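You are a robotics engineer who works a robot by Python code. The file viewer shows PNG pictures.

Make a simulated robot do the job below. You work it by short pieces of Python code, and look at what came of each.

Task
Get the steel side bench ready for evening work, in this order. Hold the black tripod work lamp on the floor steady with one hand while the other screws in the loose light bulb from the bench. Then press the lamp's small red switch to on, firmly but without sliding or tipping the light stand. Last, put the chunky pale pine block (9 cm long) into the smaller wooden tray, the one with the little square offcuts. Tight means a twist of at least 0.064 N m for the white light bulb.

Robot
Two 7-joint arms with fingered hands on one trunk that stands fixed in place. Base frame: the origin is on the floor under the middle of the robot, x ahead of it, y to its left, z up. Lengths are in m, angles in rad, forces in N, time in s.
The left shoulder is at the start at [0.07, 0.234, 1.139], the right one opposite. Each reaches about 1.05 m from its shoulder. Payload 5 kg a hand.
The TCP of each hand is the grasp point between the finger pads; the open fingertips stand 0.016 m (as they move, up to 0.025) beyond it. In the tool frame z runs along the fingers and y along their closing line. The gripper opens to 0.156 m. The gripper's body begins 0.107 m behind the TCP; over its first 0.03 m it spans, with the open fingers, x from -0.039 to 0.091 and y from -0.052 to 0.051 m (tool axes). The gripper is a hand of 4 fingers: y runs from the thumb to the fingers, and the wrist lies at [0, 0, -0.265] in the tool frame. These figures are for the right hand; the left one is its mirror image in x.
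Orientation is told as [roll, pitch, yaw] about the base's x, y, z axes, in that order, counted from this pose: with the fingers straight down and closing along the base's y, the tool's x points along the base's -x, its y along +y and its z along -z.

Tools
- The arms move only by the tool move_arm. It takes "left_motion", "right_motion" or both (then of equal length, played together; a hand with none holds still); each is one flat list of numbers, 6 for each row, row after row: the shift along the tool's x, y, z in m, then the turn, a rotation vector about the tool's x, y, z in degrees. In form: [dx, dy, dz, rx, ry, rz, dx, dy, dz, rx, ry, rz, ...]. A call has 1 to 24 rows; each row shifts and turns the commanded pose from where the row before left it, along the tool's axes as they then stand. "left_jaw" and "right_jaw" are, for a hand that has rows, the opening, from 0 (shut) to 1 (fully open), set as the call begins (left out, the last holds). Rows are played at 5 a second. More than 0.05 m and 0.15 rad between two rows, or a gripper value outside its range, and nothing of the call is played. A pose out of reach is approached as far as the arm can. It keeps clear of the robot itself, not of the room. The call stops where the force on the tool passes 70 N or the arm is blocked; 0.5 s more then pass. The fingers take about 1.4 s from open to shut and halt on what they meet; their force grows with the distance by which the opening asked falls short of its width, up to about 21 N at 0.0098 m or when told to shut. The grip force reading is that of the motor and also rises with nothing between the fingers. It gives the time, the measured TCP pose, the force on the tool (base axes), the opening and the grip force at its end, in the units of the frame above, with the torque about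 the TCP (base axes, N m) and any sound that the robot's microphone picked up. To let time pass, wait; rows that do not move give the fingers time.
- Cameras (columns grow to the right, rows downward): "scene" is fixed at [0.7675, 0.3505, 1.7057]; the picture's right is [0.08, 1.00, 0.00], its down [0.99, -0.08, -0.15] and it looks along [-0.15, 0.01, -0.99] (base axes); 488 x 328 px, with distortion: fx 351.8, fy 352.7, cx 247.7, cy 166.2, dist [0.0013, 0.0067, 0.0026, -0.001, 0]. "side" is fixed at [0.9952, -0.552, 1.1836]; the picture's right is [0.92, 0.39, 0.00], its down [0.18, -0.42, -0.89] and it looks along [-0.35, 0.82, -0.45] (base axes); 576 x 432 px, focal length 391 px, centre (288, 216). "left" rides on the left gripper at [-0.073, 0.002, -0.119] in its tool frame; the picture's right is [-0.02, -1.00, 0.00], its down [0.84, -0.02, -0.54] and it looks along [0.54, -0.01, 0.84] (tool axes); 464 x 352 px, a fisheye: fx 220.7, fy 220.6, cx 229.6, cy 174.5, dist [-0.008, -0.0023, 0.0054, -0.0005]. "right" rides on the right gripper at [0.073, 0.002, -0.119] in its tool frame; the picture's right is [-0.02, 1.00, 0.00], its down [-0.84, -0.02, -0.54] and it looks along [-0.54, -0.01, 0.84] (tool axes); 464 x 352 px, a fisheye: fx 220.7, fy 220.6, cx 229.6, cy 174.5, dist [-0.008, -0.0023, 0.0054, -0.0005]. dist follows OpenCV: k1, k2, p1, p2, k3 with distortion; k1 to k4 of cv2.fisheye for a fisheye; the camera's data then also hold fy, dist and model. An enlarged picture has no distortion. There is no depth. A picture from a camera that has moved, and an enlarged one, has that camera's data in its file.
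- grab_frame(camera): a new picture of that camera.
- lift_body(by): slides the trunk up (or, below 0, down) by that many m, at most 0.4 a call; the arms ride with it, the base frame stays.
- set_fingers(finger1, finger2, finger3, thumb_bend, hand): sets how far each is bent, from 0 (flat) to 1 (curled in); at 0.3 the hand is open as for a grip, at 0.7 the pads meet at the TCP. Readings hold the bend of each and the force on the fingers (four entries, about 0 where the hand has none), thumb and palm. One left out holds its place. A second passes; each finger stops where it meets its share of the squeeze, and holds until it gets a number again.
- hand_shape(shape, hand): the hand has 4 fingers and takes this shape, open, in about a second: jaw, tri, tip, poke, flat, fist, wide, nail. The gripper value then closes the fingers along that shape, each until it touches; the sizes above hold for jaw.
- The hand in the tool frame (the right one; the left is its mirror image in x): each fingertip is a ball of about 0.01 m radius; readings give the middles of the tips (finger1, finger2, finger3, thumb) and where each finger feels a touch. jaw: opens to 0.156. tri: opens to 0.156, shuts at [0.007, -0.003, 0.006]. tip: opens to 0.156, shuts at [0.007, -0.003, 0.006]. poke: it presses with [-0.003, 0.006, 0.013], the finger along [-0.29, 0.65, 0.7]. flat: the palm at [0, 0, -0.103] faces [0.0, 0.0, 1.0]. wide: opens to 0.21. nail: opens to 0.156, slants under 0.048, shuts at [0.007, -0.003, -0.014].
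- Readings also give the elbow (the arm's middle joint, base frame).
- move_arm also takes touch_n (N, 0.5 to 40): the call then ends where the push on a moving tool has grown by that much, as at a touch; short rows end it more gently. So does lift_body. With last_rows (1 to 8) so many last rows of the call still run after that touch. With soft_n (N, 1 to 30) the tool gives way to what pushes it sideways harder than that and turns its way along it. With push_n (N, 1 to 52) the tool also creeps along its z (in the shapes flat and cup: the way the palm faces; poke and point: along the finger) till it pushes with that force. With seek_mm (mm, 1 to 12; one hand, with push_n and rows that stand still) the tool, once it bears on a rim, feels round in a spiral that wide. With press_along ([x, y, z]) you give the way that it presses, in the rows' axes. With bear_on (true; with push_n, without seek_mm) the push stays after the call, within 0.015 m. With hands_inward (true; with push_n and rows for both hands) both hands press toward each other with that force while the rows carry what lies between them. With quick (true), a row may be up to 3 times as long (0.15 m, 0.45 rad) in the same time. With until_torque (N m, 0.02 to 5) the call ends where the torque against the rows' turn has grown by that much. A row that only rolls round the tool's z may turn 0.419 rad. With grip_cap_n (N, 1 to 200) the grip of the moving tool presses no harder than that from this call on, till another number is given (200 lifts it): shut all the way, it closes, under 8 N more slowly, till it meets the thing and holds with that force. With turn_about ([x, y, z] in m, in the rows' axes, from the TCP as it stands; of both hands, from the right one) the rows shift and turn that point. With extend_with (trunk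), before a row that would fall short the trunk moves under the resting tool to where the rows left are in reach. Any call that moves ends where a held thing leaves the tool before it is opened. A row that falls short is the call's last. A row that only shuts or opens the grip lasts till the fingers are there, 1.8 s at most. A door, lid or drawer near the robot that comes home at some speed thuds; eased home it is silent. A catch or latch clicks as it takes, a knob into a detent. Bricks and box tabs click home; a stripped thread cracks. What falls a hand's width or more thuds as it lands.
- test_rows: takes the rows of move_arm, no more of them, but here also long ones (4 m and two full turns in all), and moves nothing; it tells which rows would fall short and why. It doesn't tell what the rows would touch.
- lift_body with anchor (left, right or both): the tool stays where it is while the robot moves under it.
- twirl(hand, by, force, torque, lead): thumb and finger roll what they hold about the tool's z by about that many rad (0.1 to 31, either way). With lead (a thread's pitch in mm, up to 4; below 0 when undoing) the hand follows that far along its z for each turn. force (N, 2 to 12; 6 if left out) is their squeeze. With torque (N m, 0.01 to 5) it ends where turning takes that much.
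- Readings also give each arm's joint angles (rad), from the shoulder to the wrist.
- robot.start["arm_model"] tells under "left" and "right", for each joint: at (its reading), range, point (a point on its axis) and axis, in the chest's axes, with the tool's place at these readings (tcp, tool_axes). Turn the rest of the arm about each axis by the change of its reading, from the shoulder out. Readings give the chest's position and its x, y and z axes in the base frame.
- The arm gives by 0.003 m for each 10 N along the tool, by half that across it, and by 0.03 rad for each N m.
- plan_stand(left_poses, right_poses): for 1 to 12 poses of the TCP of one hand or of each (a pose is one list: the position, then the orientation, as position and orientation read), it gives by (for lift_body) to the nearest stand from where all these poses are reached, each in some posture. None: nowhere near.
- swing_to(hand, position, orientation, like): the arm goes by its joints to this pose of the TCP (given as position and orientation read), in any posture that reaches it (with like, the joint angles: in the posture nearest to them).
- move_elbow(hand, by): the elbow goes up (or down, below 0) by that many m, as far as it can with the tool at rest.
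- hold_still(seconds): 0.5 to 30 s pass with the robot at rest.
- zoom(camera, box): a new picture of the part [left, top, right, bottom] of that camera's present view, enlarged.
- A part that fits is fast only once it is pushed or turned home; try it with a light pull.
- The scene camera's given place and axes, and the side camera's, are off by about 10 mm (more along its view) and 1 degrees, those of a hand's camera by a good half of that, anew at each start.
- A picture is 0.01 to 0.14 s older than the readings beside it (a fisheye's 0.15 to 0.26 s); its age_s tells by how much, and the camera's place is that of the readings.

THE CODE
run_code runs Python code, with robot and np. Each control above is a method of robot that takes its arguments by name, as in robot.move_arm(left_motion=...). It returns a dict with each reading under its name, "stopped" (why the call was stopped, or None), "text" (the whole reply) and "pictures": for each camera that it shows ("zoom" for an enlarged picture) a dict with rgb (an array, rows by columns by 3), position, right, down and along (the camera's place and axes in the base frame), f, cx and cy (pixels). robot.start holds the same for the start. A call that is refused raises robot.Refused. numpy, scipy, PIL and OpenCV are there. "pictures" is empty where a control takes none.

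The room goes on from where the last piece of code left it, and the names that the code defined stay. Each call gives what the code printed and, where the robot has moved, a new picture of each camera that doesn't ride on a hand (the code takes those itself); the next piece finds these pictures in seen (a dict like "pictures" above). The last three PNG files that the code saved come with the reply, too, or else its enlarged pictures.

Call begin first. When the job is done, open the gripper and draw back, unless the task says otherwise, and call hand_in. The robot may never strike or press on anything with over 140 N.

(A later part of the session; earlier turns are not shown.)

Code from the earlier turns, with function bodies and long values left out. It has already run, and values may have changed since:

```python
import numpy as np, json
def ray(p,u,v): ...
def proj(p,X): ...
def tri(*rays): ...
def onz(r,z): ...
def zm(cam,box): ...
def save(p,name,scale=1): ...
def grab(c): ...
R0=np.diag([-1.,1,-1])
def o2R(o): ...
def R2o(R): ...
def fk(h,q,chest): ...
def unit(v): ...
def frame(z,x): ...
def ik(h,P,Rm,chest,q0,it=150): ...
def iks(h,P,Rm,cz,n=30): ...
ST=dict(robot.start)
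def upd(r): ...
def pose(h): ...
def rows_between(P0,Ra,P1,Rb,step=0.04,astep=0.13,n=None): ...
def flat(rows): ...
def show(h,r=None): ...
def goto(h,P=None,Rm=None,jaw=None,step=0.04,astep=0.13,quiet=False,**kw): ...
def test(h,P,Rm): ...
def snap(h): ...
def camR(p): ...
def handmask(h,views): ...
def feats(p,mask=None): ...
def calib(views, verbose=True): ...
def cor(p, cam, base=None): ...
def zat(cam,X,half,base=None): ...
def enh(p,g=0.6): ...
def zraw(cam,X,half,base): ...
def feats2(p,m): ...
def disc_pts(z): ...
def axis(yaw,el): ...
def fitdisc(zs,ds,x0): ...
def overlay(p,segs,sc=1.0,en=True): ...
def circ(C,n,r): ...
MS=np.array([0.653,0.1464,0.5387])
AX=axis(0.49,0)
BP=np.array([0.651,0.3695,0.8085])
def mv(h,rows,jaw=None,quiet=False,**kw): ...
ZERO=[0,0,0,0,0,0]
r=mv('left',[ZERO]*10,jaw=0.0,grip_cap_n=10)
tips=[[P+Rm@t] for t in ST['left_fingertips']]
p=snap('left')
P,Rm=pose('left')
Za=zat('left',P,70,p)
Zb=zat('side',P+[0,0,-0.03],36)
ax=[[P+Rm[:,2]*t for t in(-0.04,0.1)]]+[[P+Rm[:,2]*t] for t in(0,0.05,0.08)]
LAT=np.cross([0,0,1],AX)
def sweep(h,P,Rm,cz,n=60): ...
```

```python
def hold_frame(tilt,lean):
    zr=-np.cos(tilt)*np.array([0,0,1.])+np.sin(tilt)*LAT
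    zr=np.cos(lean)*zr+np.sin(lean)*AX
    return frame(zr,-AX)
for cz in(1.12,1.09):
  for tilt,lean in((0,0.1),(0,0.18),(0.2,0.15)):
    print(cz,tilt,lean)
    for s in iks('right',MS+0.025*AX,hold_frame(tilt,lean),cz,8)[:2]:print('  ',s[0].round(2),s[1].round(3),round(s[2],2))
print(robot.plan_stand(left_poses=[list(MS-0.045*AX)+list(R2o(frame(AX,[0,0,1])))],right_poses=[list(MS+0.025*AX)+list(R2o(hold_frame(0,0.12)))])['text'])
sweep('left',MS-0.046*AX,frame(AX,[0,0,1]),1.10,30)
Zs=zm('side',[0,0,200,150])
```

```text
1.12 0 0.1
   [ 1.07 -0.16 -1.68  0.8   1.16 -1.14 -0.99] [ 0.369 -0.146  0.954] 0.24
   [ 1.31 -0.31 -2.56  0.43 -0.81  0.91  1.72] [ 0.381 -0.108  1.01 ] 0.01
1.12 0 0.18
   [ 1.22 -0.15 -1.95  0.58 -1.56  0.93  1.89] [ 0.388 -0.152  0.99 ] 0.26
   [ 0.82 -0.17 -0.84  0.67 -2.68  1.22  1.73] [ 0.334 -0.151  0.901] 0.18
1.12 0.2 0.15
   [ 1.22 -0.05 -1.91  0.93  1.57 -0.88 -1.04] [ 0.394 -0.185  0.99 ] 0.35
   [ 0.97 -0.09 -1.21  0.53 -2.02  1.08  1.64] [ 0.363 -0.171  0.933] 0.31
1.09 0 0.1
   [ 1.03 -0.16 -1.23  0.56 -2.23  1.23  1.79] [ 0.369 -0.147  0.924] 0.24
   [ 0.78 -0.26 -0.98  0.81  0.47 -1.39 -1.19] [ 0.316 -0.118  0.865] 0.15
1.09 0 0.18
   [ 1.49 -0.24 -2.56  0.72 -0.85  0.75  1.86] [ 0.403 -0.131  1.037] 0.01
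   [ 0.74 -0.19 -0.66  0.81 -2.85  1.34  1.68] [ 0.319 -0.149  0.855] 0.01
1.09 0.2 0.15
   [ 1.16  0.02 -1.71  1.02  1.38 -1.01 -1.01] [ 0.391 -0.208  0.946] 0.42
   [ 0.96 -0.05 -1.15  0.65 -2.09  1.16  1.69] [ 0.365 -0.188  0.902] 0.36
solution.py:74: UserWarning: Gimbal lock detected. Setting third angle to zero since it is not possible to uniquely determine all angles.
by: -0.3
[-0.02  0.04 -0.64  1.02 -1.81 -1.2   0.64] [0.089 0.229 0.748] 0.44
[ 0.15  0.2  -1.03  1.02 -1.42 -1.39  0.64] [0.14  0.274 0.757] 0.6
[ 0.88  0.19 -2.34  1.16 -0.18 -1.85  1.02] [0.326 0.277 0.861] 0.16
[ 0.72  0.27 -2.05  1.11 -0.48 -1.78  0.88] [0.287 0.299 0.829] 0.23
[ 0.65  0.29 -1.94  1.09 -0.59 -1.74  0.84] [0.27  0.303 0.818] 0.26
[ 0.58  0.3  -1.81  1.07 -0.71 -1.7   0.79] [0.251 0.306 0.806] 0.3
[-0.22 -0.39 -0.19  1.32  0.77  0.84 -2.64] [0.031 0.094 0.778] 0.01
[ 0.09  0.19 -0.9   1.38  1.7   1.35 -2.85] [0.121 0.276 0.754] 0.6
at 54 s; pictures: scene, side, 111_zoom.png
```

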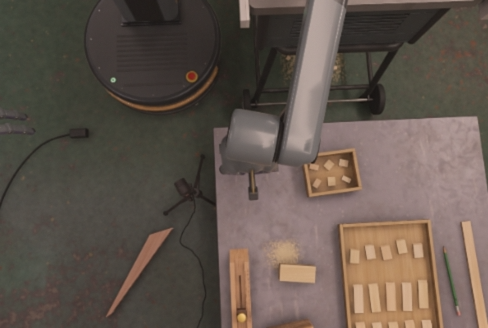

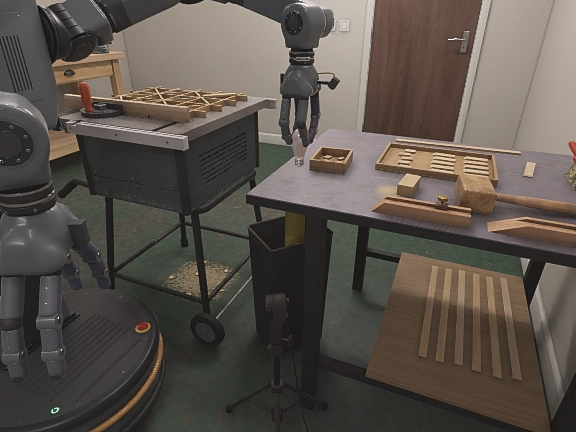

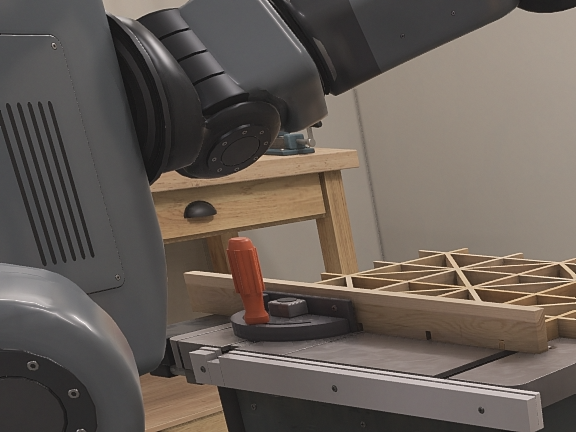

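```python
r=upd(robot.lift_body(by=0.28));show('left');show('right')
goto('left',[0.60,0.12,1.10],R0)
cz=ST['chest position'][2];ch=np.array([0,0,cz])
Ppre=MS-0.125*AX+np.array([0,0,cz-1.11])
qc=np.array(ST['left_joint angles'])
for q0 in([0.0,0.05,-0.8,1.0,-1.6,-1.35,0.7],[0.0,0.1,-0.8,1.3,1.6,1.35,-2.8]):
    q,ok=ik('left',Ppre,frame(AX,[0,0,1]),ch,q0);print(ok,q)
    for t in np.linspace(0,1,9):
        p,R_,pts,_=fk('left',qc+(q-qc)*t,ch);print('  ',p.round(2),'bulb',(p+0.08*R_[:,2]).round(2),'wr',pts[5].round(2),'el',pts[3].round(2))
```

```text
left t 58.3 stop None p [0.6502, 0.3687, 1.1833] o [0.003, 0.004, 0.001] F [0.2, -0.5, -0.7] M [0.01, -0.01, -0.02] w 0.0163 g 9.9 ff [8.7, 9.9, 10.6, 0.0, 11.4, 0.0] q [-0.838, 2.236, 0.572, 1.428, -1.079, 1.293, -1.337] el [0.2585, 0.5011, 1.549] cz 1.4155
right t 58.3 stop None p [0.5498, -0.2791, 1.078] o [0.003, 0.005, 0.487] F [-0.3, -0.9, -0.2] M [0.0, -0.01, -0.02] w 0.1556 g 0.0 ff [0.1, 0.0, 0.0, 0.1, 0.0, 0.1] q [1.902, 1.178, -2.11, 2.143, 1.557, -1.311, -1.124] el [0.2257, -0.5464, 1.4542] cz 1.4155
left t 60.3 stop None p [0.5985, 0.1192, 1.0996] o [0.0, -0.003, -0.008] F [-0.4, 0.3, -0.1] M [0.0, 0.02, 0.01] w 0.0163 g 9.6 ff [9.2, 10.2, 11.3, 0.0, 10.8, 0.0] q [-1.051, 2.564, 0.754, 1.627, -1.115, 1.079, -0.824] el [0.3486, 0.4074, 1.5477] cz 1.4176
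True [-0.0452  0.092  -0.8637  1.0466 -1.6763 -1.3828  0.6362]
   [0.6  0.12 1.1 ] bulb [0.6  0.12 1.02] wr [0.6  0.12 1.36] el [0.35 0.41 1.55]
   [0.71 0.3  1.12] bulb [0.74 0.29 1.04] wr [0.62 0.32 1.36] el [0.27 0.49 1.54]
   [0.74 0.5  1.11] bulb [0.79 0.49 1.05] wr [0.58 0.5  1.32] el [0.19 0.56 1.49]
   [0.69 0.65 1.06] bulb [0.76 0.66 1.01] wr [0.49 0.61 1.22] el [0.11 0.58 1.42]
   [0.62 0.71 0.96] bulb [0.69 0.73 0.92] wr [0.4  0.63 1.09] el [0.05 0.57 1.33]
   [0.56 0.66 0.85] bulb [0.63 0.69 0.82] wr [0.33 0.56 0.94] el [0.02 0.53 1.23]
   [0.53 0.51 0.77] bulb [0.6  0.55 0.75] wr [0.3  0.4  0.84] el [0.02 0.45 1.15]
   [0.54 0.31 0.76] bulb [0.61 0.34 0.75] wr [0.31 0.19 0.8 ] el [0.04 0.35 1.09]
   [0.54 0.09 0.85] bulb [0.61 0.13 0.85] wr [ 0.31 -0.04  0.85] el [0.08 0.24 1.06]
True [-0.069   0.1169 -0.8811  1.41    1.5339  1.3788 -2.8411]
   [0.6  0.12 1.1 ] bulb [0.6  0.12 1.02] wr [0.6  0.12 1.36] el [0.35 0.41 1.55]
   [0.59 0.23 1.13] bulb [0.58 0.2  1.05] wr [0.62 0.31 1.38] el [0.28 0.49 1.54]
   [0.58 0.3  1.16] bulb [0.58 0.25 1.1 ] wr [0.59 0.48 1.35] el [0.19 0.56 1.49]
   [0.57 0.37 1.17] bulb [0.59 0.3  1.14] wr [0.51 0.61 1.26] el [0.11 0.58 1.42]
   [0.57 0.43 1.15] bulb [0.61 0.36 1.16] wr [0.42 0.65 1.13] el [0.05 0.58 1.33]
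   [0.55 0.46 1.09] bulb [0.61 0.42 1.13] wr [0.36 0.59 0.97] el [0.02 0.53 1.23]
   [0.54 0.43 0.99] bulb [0.61 0.43 1.03] wr [0.32 0.43 0.85] el [0.01 0.46 1.15]
   [0.54 0.3  0.89] bulb [0.61 0.33 0.92] wr [0.31 0.21 0.8 ] el [0.03 0.36 1.09]
   [0.54 0.09 0.85] bulb [0.61 0.13 0.85] wr [ 0.31 -0.04  0.85] el [0.07 0.25 1.07]
at 60 s; pictures: scene, side
```

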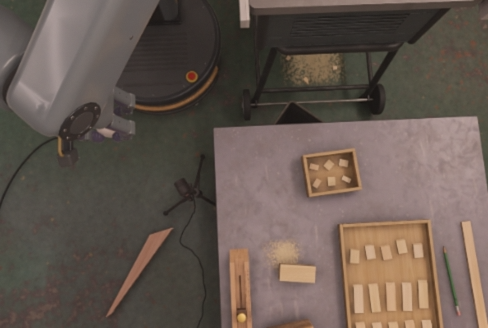

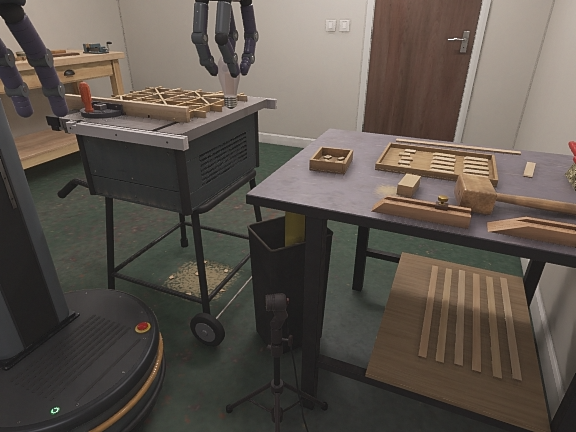

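```python
Rpre=frame(AX,[0,0,-1])
test('left',Ppre,Rpre)
```

```text
left hand would fall short: row 4, 5, 6, 7, 8, 9, 10, 11, 12, 13 (row 4: joint 1, 2 at its end (1 is at the shoulder); short by 0.013 m and 0.087 rad; another posture of the arm reaches the last pose; with extend_with the robot looks for a place from which the rows are in reach)
left fingertips at the last pose, as now bent (base frame): [[0.54, 0.106, 0.869], [0.539, 0.107, 0.825], [0.556, 0.076, 0.825], [0.555, 0.078, 0.869]]
at 60 s; pictures: scene, side
```

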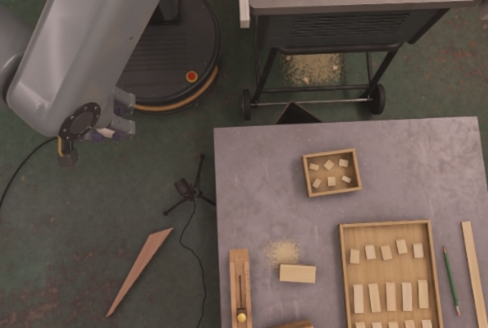

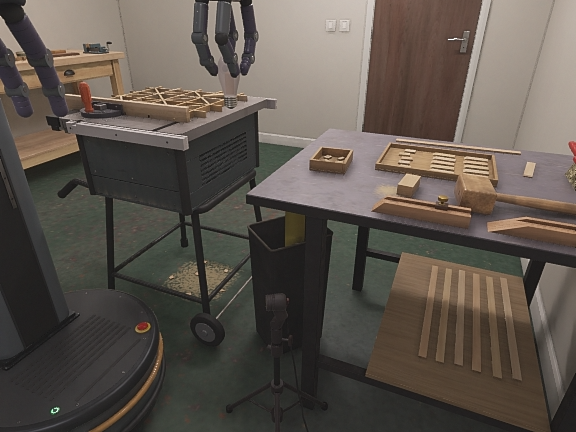

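```python
def simswing(h,qa,qb,ch,n=9):
    for t in np.linspace(0,1,n):
        p,R_,pts,_=fk(h,qa+(qb-qa)*t,ch);print('  ',p.round(2),'tip',(p+0.08*R_[:,2]).round(2),'wr',pts[5].round(2),'el',pts[3].round(2))
P1=np.array([0.52,0.25,1.20])
q1,ok=ik('left',P1,R0,ch,[1.4,0.7,-1.4,1.9,-1.4,1.7,-1.0]);print(ok,q1)
simswing('left',qc,q1,ch)
```

```text
True [ 1.4676  1.2044 -1.3482  1.9192 -1.5622  1.7019 -0.8595]
   [0.6  0.12 1.1 ] tip [0.6  0.12 1.02] wr [0.6  0.12 1.36] el [0.35 0.41 1.55]
   [0.62 0.29 1.17] tip [0.63 0.3  1.09] wr [0.6  0.25 1.43] el [0.27 0.46 1.6 ]
   [0.59 0.42 1.22] tip [0.6  0.44 1.14] wr [0.57 0.37 1.48] el [0.19 0.51 1.61]
   [0.54 0.49 1.23] tip [0.55 0.51 1.15] wr [0.52 0.45 1.49] el [0.12 0.54 1.58]
   [0.51 0.5  1.21] tip [0.51 0.51 1.13] wr [0.49 0.49 1.47] el [0.08 0.57 1.52]
   [0.5  0.46 1.18] tip [0.5  0.46 1.1 ] wr [0.49 0.48 1.44] el [0.08 0.58 1.46]
   [0.5  0.39 1.17] tip [0.5  0.38 1.09] wr [0.5  0.43 1.43] el [0.11 0.58 1.41]
   [0.52 0.31 1.18] tip [0.51 0.3  1.1 ] wr [0.52 0.35 1.44] el [0.16 0.57 1.39]
   [0.52 0.25 1.2 ] tip [0.52 0.25 1.12] wr [0.52 0.25 1.46] el [0.23 0.55 1.41]
at 60 s; pictures: none, as the robot has not moved
```

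```python
r=upd(robot.swing_to(hand='left',position=list(P1),orientation=[0,0,0],like=[float(x) for x in q1]));show('left');print(ST['left_touch'])
test('left',Ppre,Rpre)
p=snap('left');P,Rm=pose('left')
Za=zat('left',P,70,p)
ax=[[P+Rm[:,2]*t for t in(-0.04,0.1)]]+[[P+Rm[:,2]*t] for t in(0,0.05,0.08)]
save(overlay(Za,ax,en=False),'Z.png',1.3)
```

```text
left t 68.7 stop None p [0.522, 0.2507, 1.2] o [0.001, 0.002, 0.0] F [-0.2, 0.1, -0.3] M [0.04, -0.03, -0.04] w 0.0161 g 9.7 ff [10.4, 10.8, 11.0, 0.1, 10.7, 0.0] q [1.403, 1.199, -1.286, 1.918, -1.583, 1.714, -0.86] el [0.2262, 0.5502, 1.4054] cz 1.4222
[[-0.017, 0.0125, 0.0063], [0.0162, 0.0149, 0.0068], [0.017, -0.0116, 0.0063], [-0.0172, -0.0122, 0.0062]]
every row is in reach
left fingertips at the last pose, as now bent (base frame): [[0.539, 0.104, 0.868], [0.538, 0.105, 0.824], [0.554, 0.075, 0.824], [0.554, 0.076, 0.868]]
at 69 s; pictures: scene, side, Z.png
```

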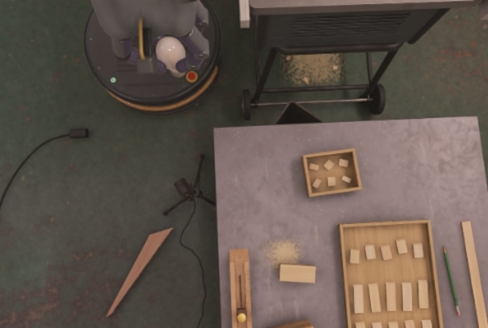

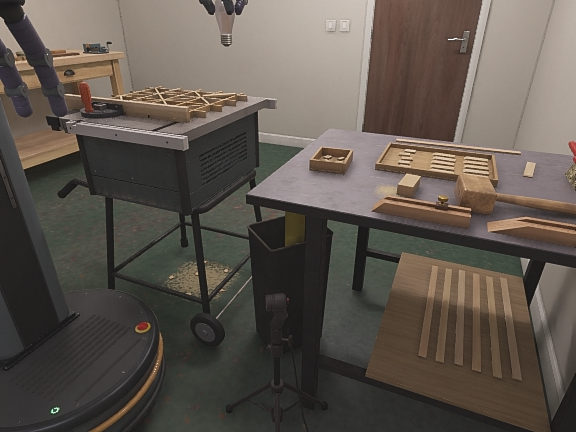

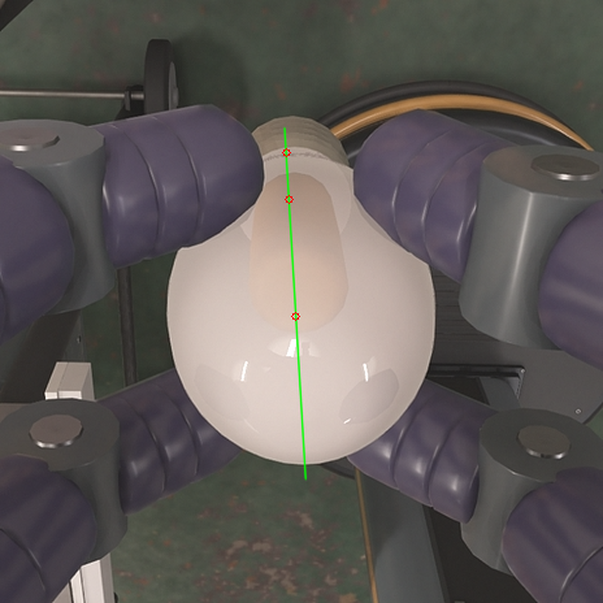

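```python
goto('left',[0.54,0.12,1.10],R0)
goto('left',Ppre,Rpre)
print(ST['left_touch'])
```

```text
left t 70.7 stop None p [0.5391, 0.12, 1.1001] o [0.005, 0.005, -0.001] F [-0.6, -0.1, -1.0] M [-0.01, -0.03, 0.01] w 0.0161 g 10.0 ff [10.5, 11.0, 11.0, 0.0, 10.9, 0.0] q [1.33, 0.864, -1.41, 1.813, -1.728, 1.59, -0.635] el [0.3165, 0.4783, 1.3655] cz 1.4205
left t 73.9 stop None p [0.5432, 0.085, 0.8453] o [-2.233, -1.553, 2.725] F [-0.7, 0.6, -0.5] M [0.0, 0.02, -0.03] w 0.0163 g 10.1 ff [12.7, 12.0, 11.3, 0.1, 10.0, 0.0] q [1.044, -0.185, -2.545, 1.145, -2.873, 1.958, 1.066] el [0.3531, 0.1498, 1.2242] cz 1.4188
[[-0.0167, 0.0123, 0.0059], [0.0163, 0.0139, 0.0055], [0.0176, -0.0126, 0.0067], [-0.0172, -0.0105, 0.0056]]
at 74 s; pictures: scene, side
```

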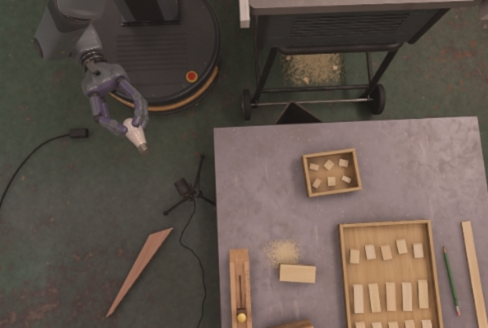

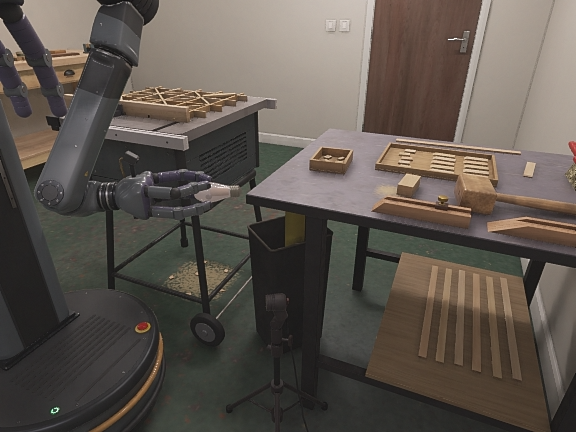

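```python
cz=ST['chest position'][2];ch=np.array([0,0,cz]);qc=np.array(ST['left_joint angles'])
Ppre=MS-0.125*AX+np.array([0,0,cz-1.11])
qC,ok=ik('left',Ppre,frame(AX,[0,0,1]),ch,[0.15,0.15,-1.2,1.05,-1.35,-1.45,0.7]);print(ok,qC)
simswing('left',qc,qC,ch)
qB=np.array([0.9,0.1,-1.6,1.4,-1.6,0.25,0.8])
print();simswing('left',qc,qB,ch,6);print();simswing('left',qB,qC,ch,6)
```

```text
True [ 0.1176  0.1928 -1.1821  1.0494 -1.3642 -1.5418  0.6434]
   [0.54 0.09 0.85] tip [0.61 0.12 0.85] wr [ 0.31 -0.04  0.84] el [0.35 0.15 1.22]
   [0.44 0.03 0.69] tip [0.5  0.07 0.65] wr [ 0.26 -0.08  0.85] el [0.33 0.16 1.19]
   [ 0.31 -0.08  0.61] tip [ 0.33 -0.07  0.54] wr [ 0.23 -0.12  0.87] el [0.31 0.18 1.17]
   [ 0.21 -0.23  0.63] tip [ 0.21 -0.25  0.56] wr [ 0.22 -0.14  0.88] el [0.28 0.19 1.14]
   [ 0.22 -0.35  0.72] tip [ 0.21 -0.41  0.66] wr [ 0.23 -0.16  0.9 ] el [0.25 0.2  1.12]
   [ 0.32 -0.39  0.81] tip [ 0.34 -0.46  0.78] wr [ 0.25 -0.15  0.9 ] el [0.22 0.22 1.1 ]
   [ 0.46 -0.31  0.87] tip [ 0.52 -0.37  0.86] wr [ 0.27 -0.13  0.89] el [0.19 0.24 1.09]
   [ 0.56 -0.13  0.87] tip [ 0.63 -0.14  0.87] wr [ 0.29 -0.09  0.88] el [0.16 0.25 1.08]
   [0.54 0.09 0.85] tip [0.61 0.13 0.85] wr [ 0.31 -0.04  0.85] el [0.12 0.27 1.07]

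   [0.54 0.09 0.85] tip [0.61 0.12 0.85] wr [ 0.31 -0.04  0.84] el [0.35 0.15 1.22]
   [0.47 0.04 0.74] tip [0.52 0.08 0.7 ] wr [ 0.29 -0.09  0.88] el [0.35 0.17 1.22]
   [ 0.37 -0.06  0.69] tip [ 0.39 -0.04  0.62] wr [ 0.28 -0.13  0.93] el [0.35 0.18 1.21]
   [ 0.3  -0.21  0.74] tip [ 0.3  -0.22  0.66] wr [ 0.31 -0.17  1.  ] el [0.35 0.2  1.21]
   [ 0.31 -0.35  0.86] tip [ 0.3 -0.4  0.8] wr [ 0.35 -0.19  1.07] el [0.35 0.22 1.2 ]
   [ 0.41 -0.42  1.04] tip [ 0.41 -0.5   1.01] wr [ 0.4  -0.18  1.14] el [0.35 0.24 1.2 ]

   [ 0.41 -0.42  1.04] tip [ 0.41 -0.5   1.01] wr [ 0.4  -0.18  1.14] el [0.35 0.24 1.2 ]
   [ 0.5  -0.41  1.05] tip [ 0.53 -0.48  1.04] wr [ 0.41 -0.16  1.09] el [0.31 0.24 1.16]
   [ 0.59 -0.33  1.03] tip [ 0.64 -0.39  1.03] wr [ 0.4  -0.14  1.04] el [0.27 0.25 1.13]
   [ 0.63 -0.21  0.97] tip [ 0.71 -0.24  0.97] wr [ 0.39 -0.11  0.97] el [0.22 0.26 1.1 ]
   [ 0.62 -0.06  0.9 ] tip [ 0.7  -0.06  0.9 ] wr [ 0.36 -0.08  0.91] el [0.17 0.26 1.08]
   [0.54 0.09 0.85] tip [0.61 0.13 0.85] wr [ 0.31 -0.04  0.85] el [0.12 0.27 1.07]
at 74 s; pictures: none, as the robot has not moved
```

```python
goto('right',[0.55,-0.48,1.15],None)
def swingq(h,q):
    ch=np.array(ST['chest position']);p,R_,_,_=fk(h,q,ch)
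    r=upd(robot.swing_to(hand=h,position=[float(x) for x in p],orientation=[float(x) for x in R2o(R_)],like=[float(x) for x in q]));show(h);return r
for t in(0.25,0.5,0.75,1.0):
    r=swingq('left',qc+(qC-qc)*t)
    if r['stopped']:break
print(ST['left_touch'])
```

```text
right t 75.7 stop None p [0.5508, -0.4762, 1.1491] o [-0.001, 0.002, 0.488] F [-0.7, -0.7, 0.4] M [-0.02, 0.01, 0.01] w 0.1556 g 0.0 ff [0.0, 0.0, 0.0, 0.0, 0.1, 0.1] q [1.96, 1.487, -1.99, 1.972, 1.588, -1.532, -1.583] el [0.131, -0.5815, 1.4288] cz 1.4199
left t 77.9 stop None p [0.3062, -0.0799, 0.6148] o [-0.058, -0.32, 0.671] F [0.3, 0.1, -0.2] M [0.03, -0.02, -0.01] w 0.0163 g 10.2 ff [13.0, 11.7, 11.8, 0.0, 10.3, 0.0] q [0.801, -0.084, -2.183, 1.122, -2.515, 1.098, 0.946] el [0.3071, 0.1778, 1.1643] cz 1.4188
left t 80.0 stop None p [0.2169, -0.3531, 0.7171] o [-0.305, 0.777, 1.095] F [-0.2, -0.4, 0.0] M [0.04, 0.01, 0.02] w 0.0164 g 10.1 ff [13.4, 12.1, 11.5, 0.1, 9.9, 0.1] q [0.548, 0.012, -1.82, 1.094, -2.108, 0.23, 0.792] el [0.247, 0.2086, 1.1137] cz 1.4188
left t 82.9 stop None p [0.4633, -0.3134, 0.8645] o [-0.171, 1.456, 2.216] F [0.1, -0.6, 0.3] M [0.01, 0.0, 0.02] w 0.0164 g 10.1 ff [12.9, 12.0, 11.3, 0.0, 9.8, 0.0] q [0.337, 0.096, -1.501, 1.072, -1.763, -0.653, 0.749] el [0.187, 0.2332, 1.0885] cz 1.4185
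left t 85.1 stop None p [0.541, 0.0868, 0.8469] o [1.318, 1.569, -1.338] F [-0.7, 0.0, -0.4] M [0.01, -0.04, 0.01] w 0.0164 g 10.8 ff [12.9, 12.0, 11.5, 0.1, 9.8, 0.1] q [0.106, 0.188, -1.164, 1.049, -1.384, -1.531, 0.646] el [0.1209, 0.27, 1.0732] cz 1.4182
[[-0.0168, 0.0117, 0.0059], [0.0177, 0.0131, 0.0064], [0.0176, -0.0134, 0.0059], [-0.016, -0.0111, 0.0063]]
at 85 s; pictures: scene, side
```

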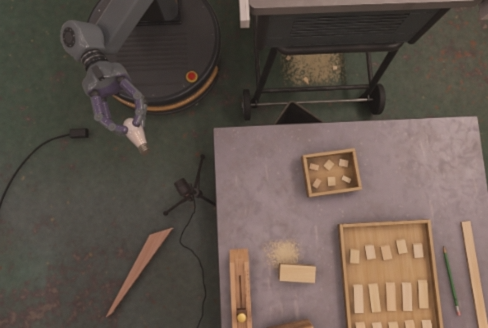

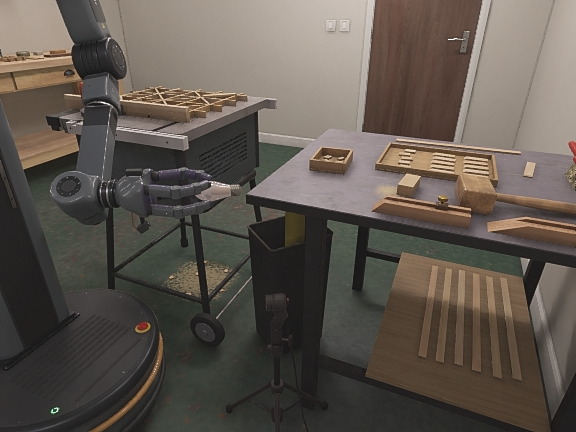

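```python
r=upd(robot.lift_body(by=-0.15));show('left')
r=upd(robot.lift_body(by=1.11-ST['chest position'][2],touch_n=10));show('left');show('right')
def bulbviews(name='Z.png'):
    upd(robot.hold_still(seconds=0.5));P,Rm=pose('left')
    C=P+Rm[:,2]*0.04
    a=zat('side',C,32);b=zat('scene',C,28)
    ax=[[P+Rm[:,2]*t for t in(-0.04,0.1)]]+[[P+Rm[:,2]*t] for t in(0,0.05,0.08)]
    ib=overlay(b,ax);ib=np.pad(ib,((0,432-ib.shape[0]),(0,0),(0,0)))
    save(np.hstack([overlay(a,ax)[:432],ib]),name,1.3);return a,b,P,Rm
BV=[bulbviews()]
```

```text
left t 87.5 stop None p [0.5422, 0.088, 0.6983] o [2.152, 1.566, -0.498] F [0.1, 0.3, 0.1] M [0.02, 0.0, 0.01] w 0.0164 g 9.5 ff [12.5, 12.5, 11.1, 0.1, 10.1, 0.0] q [0.11, 0.187, -1.168, 1.044, -1.381, -1.536, 0.649] el [0.1201, 0.2695, 0.9222] cz 1.269
left t 98.2 stop None p [0.5434, 0.0864, 0.5378] o [2.08, 1.565, -0.571] F [-0.6, -0.3, -0.6] M [-0.01, 0.0, -0.02] w 0.0161 g 10.1 ff [12.9, 12.3, 11.5, 0.0, 10.4, 0.0] q [0.112, 0.187, -1.171, 1.044, -1.379, -1.538, 0.649] el [0.1205, 0.2705, 0.7599] cz 1.1101
right t 98.2 stop None p [0.5505, -0.4773, 0.8397] o [-0.002, 0.002, 0.488] F [-0.1, 0.5, -0.1] M [-0.02, -0.01, 0.03] w 0.1556 g 0.1 ff [0.0, 0.1, 0.1, 0.0, 0.0, 0.0] q [2.056, 1.485, -2.086, 1.974, 1.593, -1.529, -1.581] el [0.1295, -0.5829, 1.1241] cz 1.1101
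at 99 s; pictures: scene, side, Z.png
```

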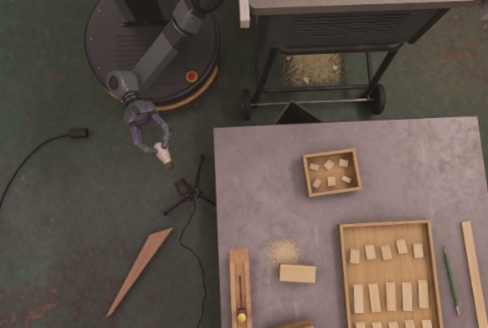

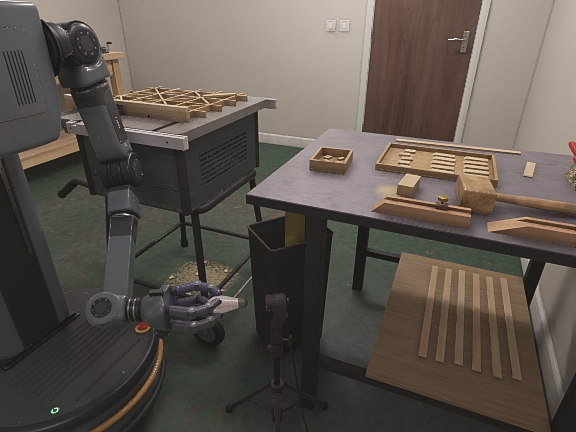

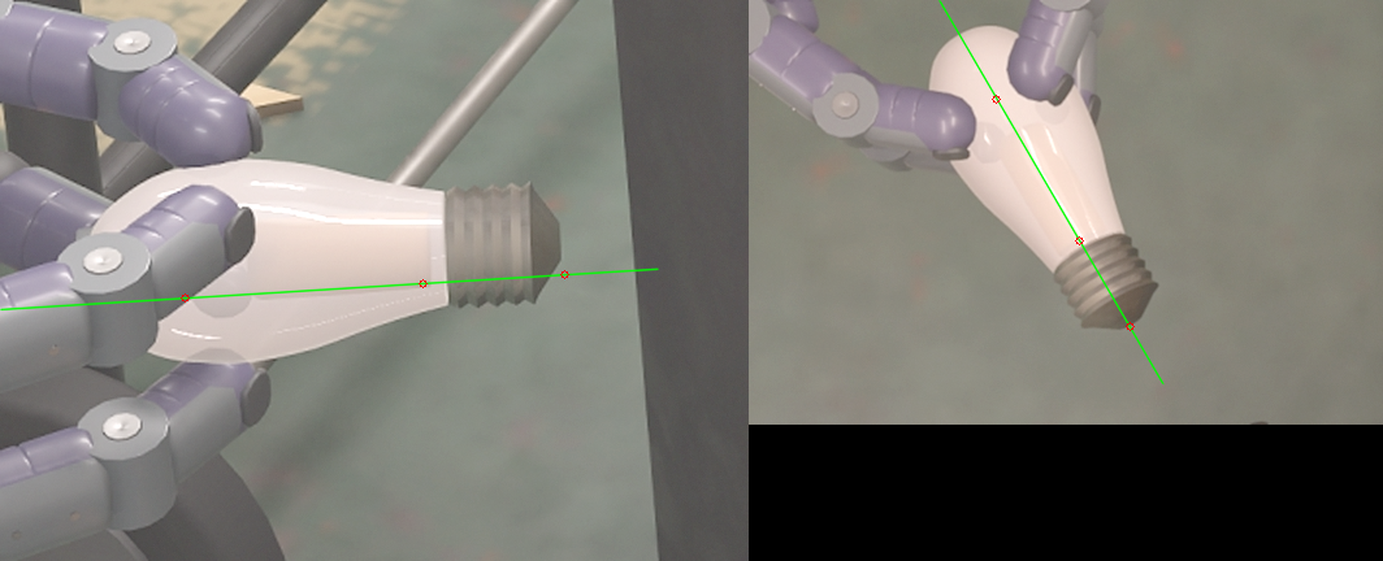

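```python
def roll(h,ang,step=0.35,**kw):
    n=int(np.ceil(abs(ang)/step));return mv(h,[[0,0,0,0,0,np.degrees(ang/n)]]*n,**kw)
roll('left',np.pi/2);BV.append(bulbviews('Z1.png'))
roll('left',np.pi/2);BV.append(bulbviews('Z2.png'))
roll('left',-1.5*np.pi);BV.append(bulbviews('Z3.png'))
for b in BV:print(b[2],b[3][:,2],b[3][:,0])
```

```text
left t 100.4 stop None p [0.5439, 0.0862, 0.5375] o [-1.569, 0.0, 2.056] F [0.4, 0.5, -0.8] M [0.0, 0.0, -0.02] w 0.0163 g 9.6 ff [12.5, 12.6, 11.4, 0.0, 10.4, 0.1] q [0.136, 0.199, -1.215, 1.047, -1.337, -1.555, -0.92] el [0.1315, 0.2725, 0.765] cz 1.1101
left t 102.4 stop None p [0.5418, 0.0863, 0.5372] o [-2.681, -1.566, -3.115] F [-0.7, 0.1, -0.5] M [0.0, 0.01, -0.01] w 0.0163 g 10.0 ff [13.1, 12.5, 11.9, 0.1, 10.3, 0.1] q [0.183, 0.215, -1.302, 1.047, -1.258, -1.597, -2.478] el [0.1386, 0.279, 0.7678] cz 1.1104
left t 106.2 stop None p [0.5423, 0.088, 0.537] o [1.57, -0.003, -1.083] F [0.2, 0.1, -0.7] M [-0.02, 0.02, 0.01] w 0.0163 g 9.9 ff [12.4, 12.5, 11.9, 0.0, 10.6, 0.1] q [0.079, 0.173, -1.11, 1.044, -1.436, -1.506, 2.213] el [0.115, 0.2661, 0.761] cz 1.1101
[0.5435 0.0864 0.5378] [0.8825 0.4703 0.0027] [-0.0048  0.0032  1.    ]
[0.5438 0.0865 0.5387] [ 0.8846  0.4664 -0.0018] [ 0.4664 -0.8846  0.    ]
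[0.5421 0.0864 0.5375] [0.8837 0.468  0.0029] [ 0.0055 -0.004  -1.    ]
[0.5423 0.0879 0.537 ] [0.882  0.4713 0.0022] [-0.4713  0.882   0.004 ]
at 107 s; pictures: scene, side, Z1.png, Z2.png, Z3.png
```

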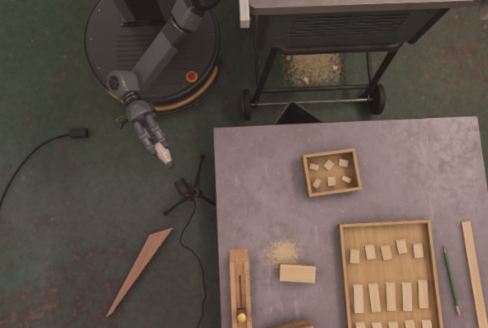

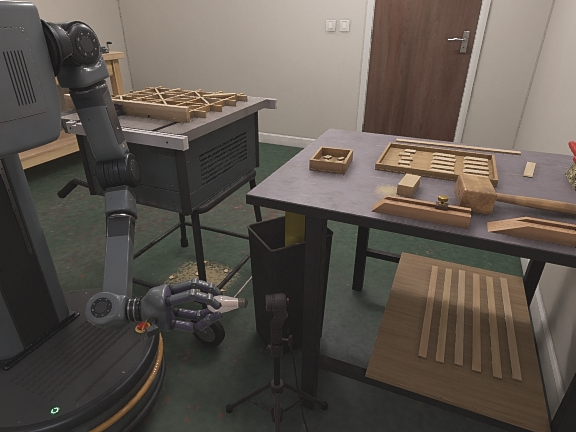

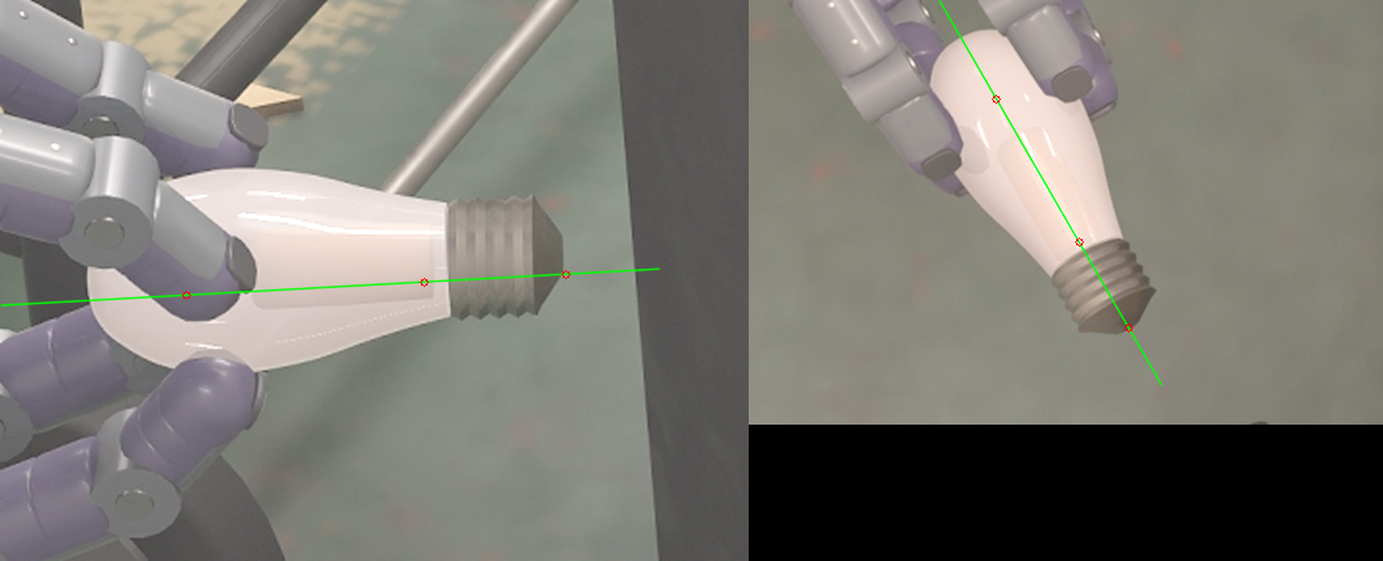

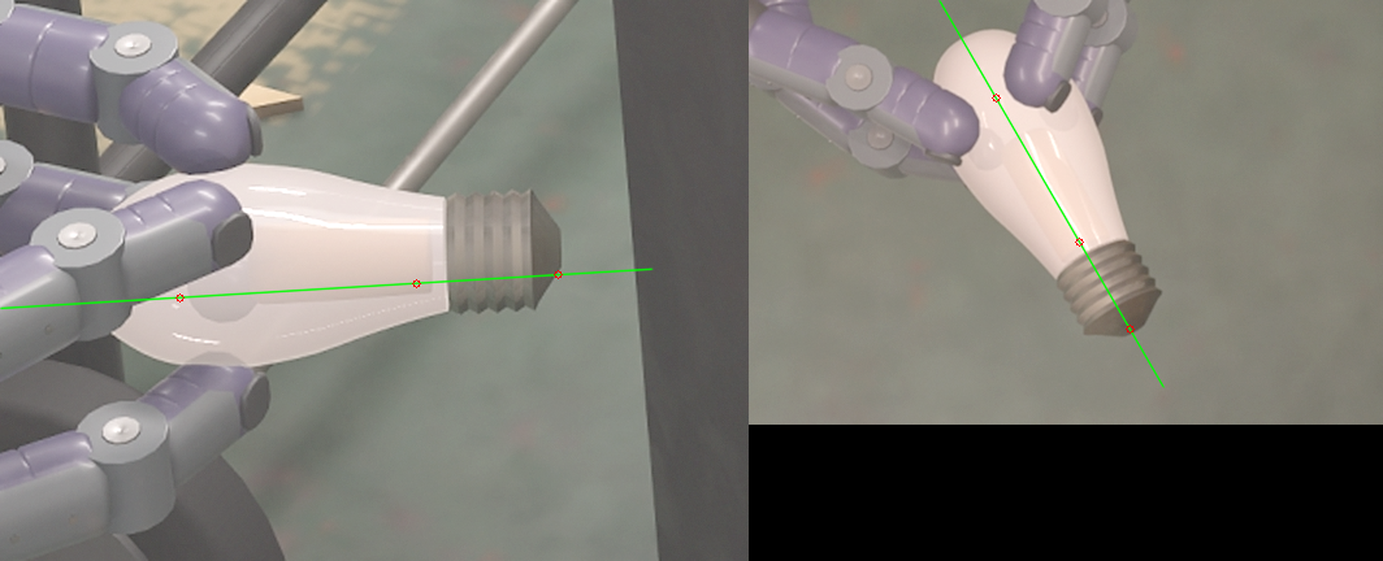

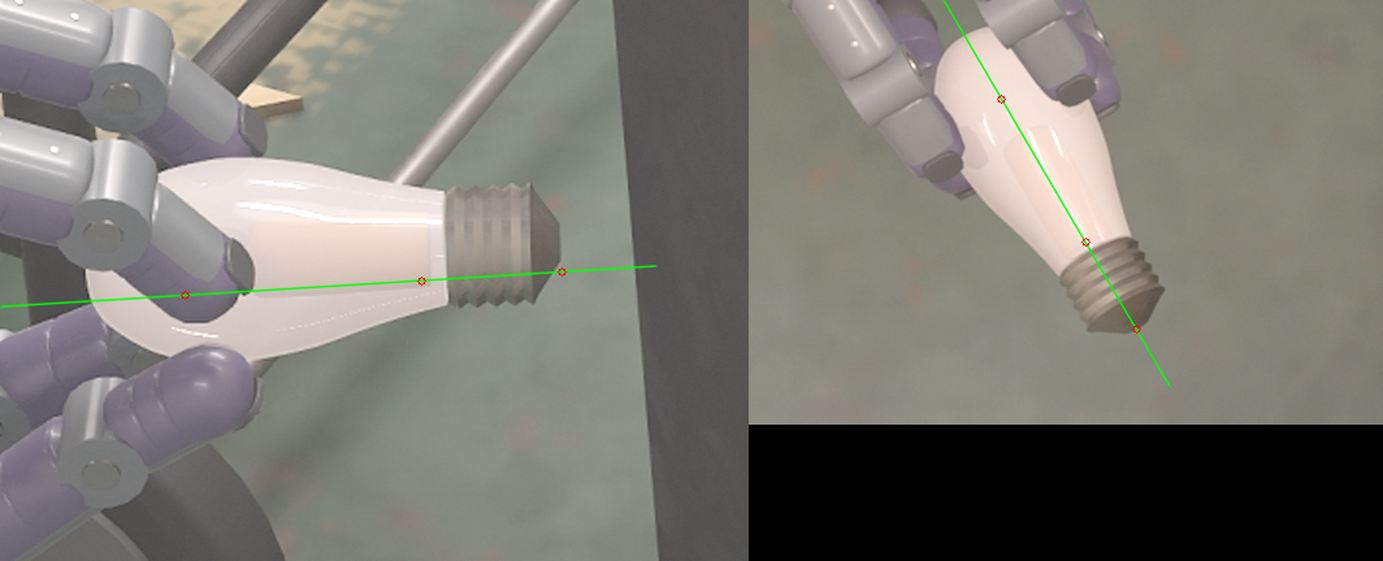

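```python
RH=hold_frame(0.15,0.15);HC=MS+0.025*AX
Pa=HC-0.075*RH[:,2]
test('right',[0.62,-0.12,0.72],RH)
goto('right',[0.62,-0.12,0.72],RH,jaw=0.55)
test('right',Pa,RH)
goto('right',Pa,RH)
test('right',HC-0.006*RH[:,2],RH)
p=snap('right');P,Rm=pose('right')
segs=[circ(MS,AX,0.0134),circ(MS+0.022*AX,AX,0.022),circ(MS+0.04*AX,AX,0.022),[MS-0.03*AX,MS+0.07*AX]]
tips=[[P+Rm@t] for t in ST['right_fingertips']]
Za=zat('right',MS,75,p);Zb=zat('side',HC+[0,0,0.03],45)
save(np.hstack([overlay(Za,segs+tips)[:432],overlay(Zb,segs+tips)]),'Z.png',1.3)
```

```text
every row is in reach
right fingertips at the last pose, as now bent (base frame): [[0.56, -0.052, 0.725], [0.599, -0.032, 0.732], [0.68, -0.184, 0.705], [0.642, -0.205, 0.699]]
right t 109.2 stop None p [0.6223, -0.1175, 0.7209] o [0.152, -0.143, 0.467] F [-0.4, -0.1, 0.7] M [0.0, 0.01, 0.02] w 0.0859 g 0.0 ff [0.1, 0.0, 0.0, 0.0, 0.0, 0.0] q [1.724, 0.812, -2.04, 1.913, 1.602, -0.995, -0.991] el [0.3328, -0.4689, 1.1377] cz 1.1117
every row is in reach
right fingertips at the last pose, as now bent (base frame): [[0.625, 0.179, 0.612], [0.664, 0.198, 0.619], [0.713, 0.107, 0.603], [0.674, 0.087, 0.595]]
right t 111.3 stop None p [0.6708, 0.1439, 0.6147] o [0.153, -0.148, 0.466] F [-0.9, -0.2, -0.8] M [0.02, 0.02, 0.01] w 0.086 g 0.1 ff [0.1, 0.1, 0.1, 0.0, 0.0, 0.0] q [1.442, 0.073, -1.974, 1.236, 1.606, -0.929, -0.874] el [0.4205, -0.2286, 1.0501] cz 1.1099
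every row is in reach
right fingertips at the last pose, as now bent (base frame): [[0.63, 0.192, 0.542], [0.668, 0.211, 0.549], [0.717, 0.121, 0.533], [0.679, 0.1, 0.525]]
at 112 s; pictures: scene, side, Z.png
```

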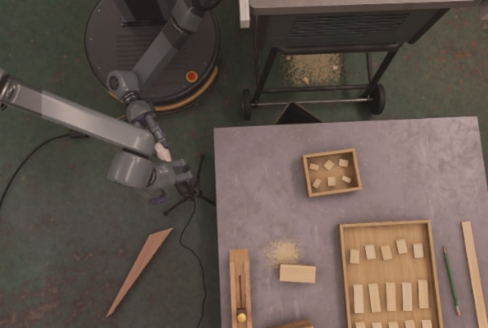

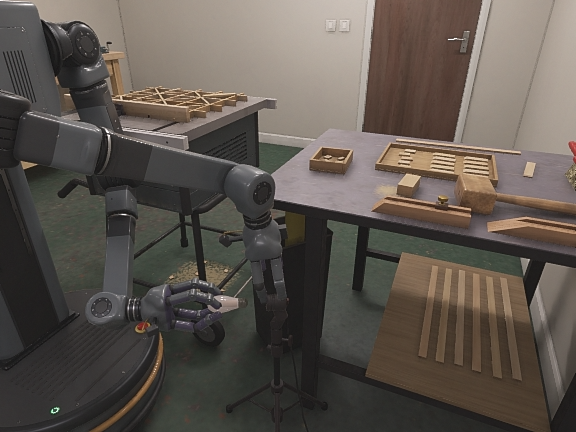

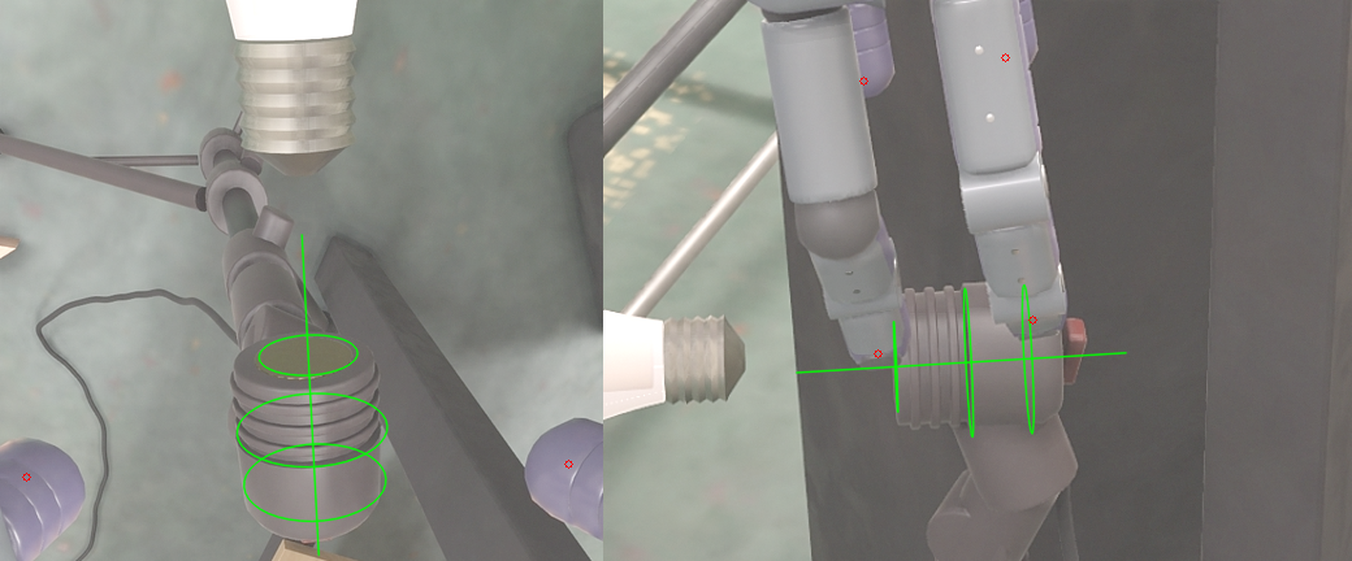

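```python
HC=MS+0.026*AX-0.001*LAT+[0,0,0.001]
goto('right',HC-0.006*RH[:,2],RH,step=0.012,touch_n=3)
p=snap('right');show('right');P,Rm=pose('right')
tips=[[P+Rm@t] for t in ST['right_fingertips']]
print([((t[0]-MS)@AX,(t[0]-MS)@LAT,(t[0]-MS)[2]) for t in tips])
Za=zat('right',MS,85,p);Zb=zat('side',HC+[0,0,0.0],45)
save(np.hstack([overlay(Za,segs+tips)[:432],overlay(Zb,segs+tips)]),'Z.png',1.3)
```

```text
right t 115.3 stop None p [0.6727, 0.1586, 0.5409] o [0.156, -0.15, 0.465] F [-0.6, -0.1, 0.0] M [-0.03, -0.04, -0.01] w 0.086 g 0.0 ff [0.1, 0.0, 0.0, 0.0, 0.0, 0.0] q [1.292, -0.051, -1.991, 0.997, 1.585, -0.869, -0.958] el [0.4019, -0.1857, 1.0006] cz 1.1121
right t 115.8 stop None p [0.6729, 0.1583, 0.541] o [0.156, -0.15, 0.465] F [-0.4, 0.3, -0.2] M [0.01, -0.01, -0.01] w 0.086 g 0.1 ff [0.1, 0.0, 0.0, 0.0, 0.1, 0.1] q [1.292, -0.051, -1.993, 0.998, 1.585, -0.869, -0.956] el [0.4019, -0.1857, 1.0006] cz 1.1121
[(np.float64(0.002915351736223982), np.float64(0.053484627425470666), np.float64(0.0016567898280825943)), (np.float64(0.04545084926352491), np.float64(0.053341450610646046), np.float64(0.008025537782325398)), (np.float64(0.045349412059417796), np.float64(-0.0498671100878223), np.float64(-0.0077047740087423655)), (np.float64(0.002606569694808282), np.float64(-0.05001635629987437), np.float64(-0.016096266853423358))]
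at 116 s; pictures: scene, side, Z.png
```

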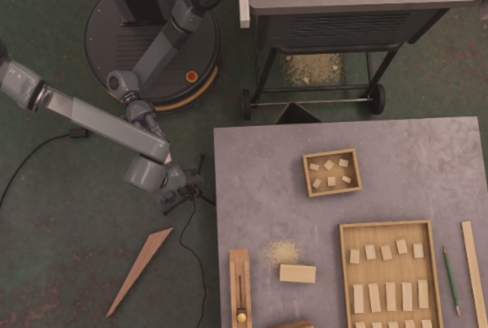

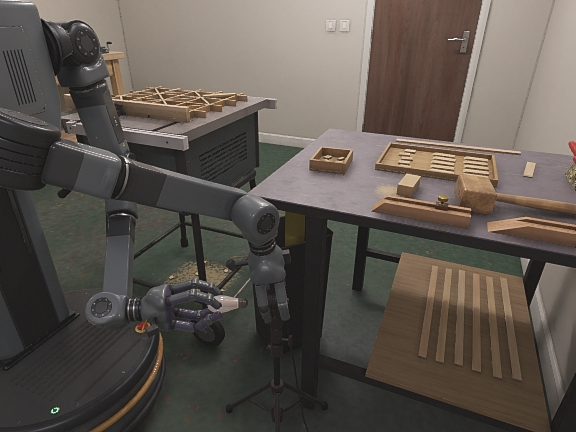

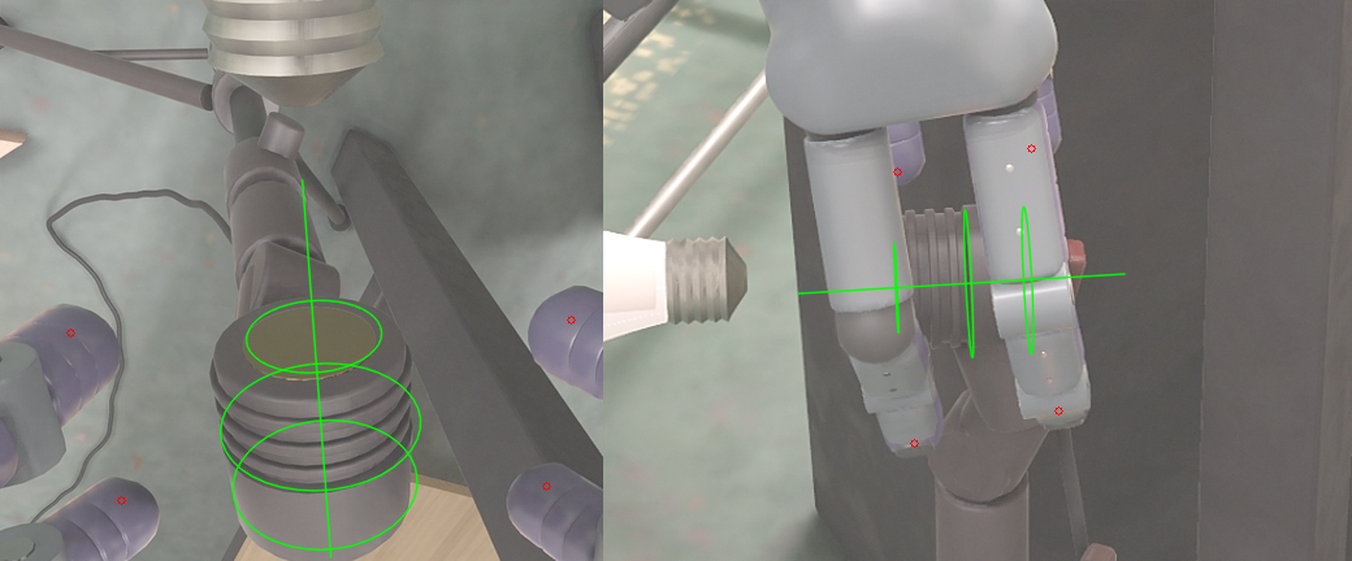

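```python
def shift(h,dw,n=1,**kw):
    P,Rm=pose(h);d=Rm.T@np.array(dw,float)/n
    return mv(h,[list(d)+[0,0,0]]*n+[ZERO],**kw)
def rel(X): d=np.array(X)-MS;return np.array([d@AX,d@LAT,d[2]])
shift('right',-0.003*LAT+0.0015*AX+[0,0,0.0045],2)
p=snap('right');P,Rm=pose('right');tips=[[P+Rm@t] for t in ST['right_fingertips']]
print(np.mean([rel(t[0]) for t in tips],0))
Za=zat('right',MS+0.015*AX,85,p)
mid=[[P+Rm@[x,0,0.006] for x in(-0.03,0.03)]]
save(overlay(Za,tips+mid),'Z.png',1.5)
```

```text
right t 116.9 stop None p [0.6758, 0.1546, 0.5465] o [0.156, -0.15, 0.465] F [-0.2, -0.1, 0.2] M [-0.01, -0.01, 0.01] w 0.086 g 0.0 ff [0.0, 0.0, 0.0, 0.1, 0.1, 0.1] q [1.297, -0.045, -1.984, 0.998, 1.588, -0.876, -0.965] el [0.4026, -0.1896, 1.0055] cz 1.1121
[ 0.0249 -0.0028  0.0018]
at 117 s; pictures: scene, side, Z.png
```

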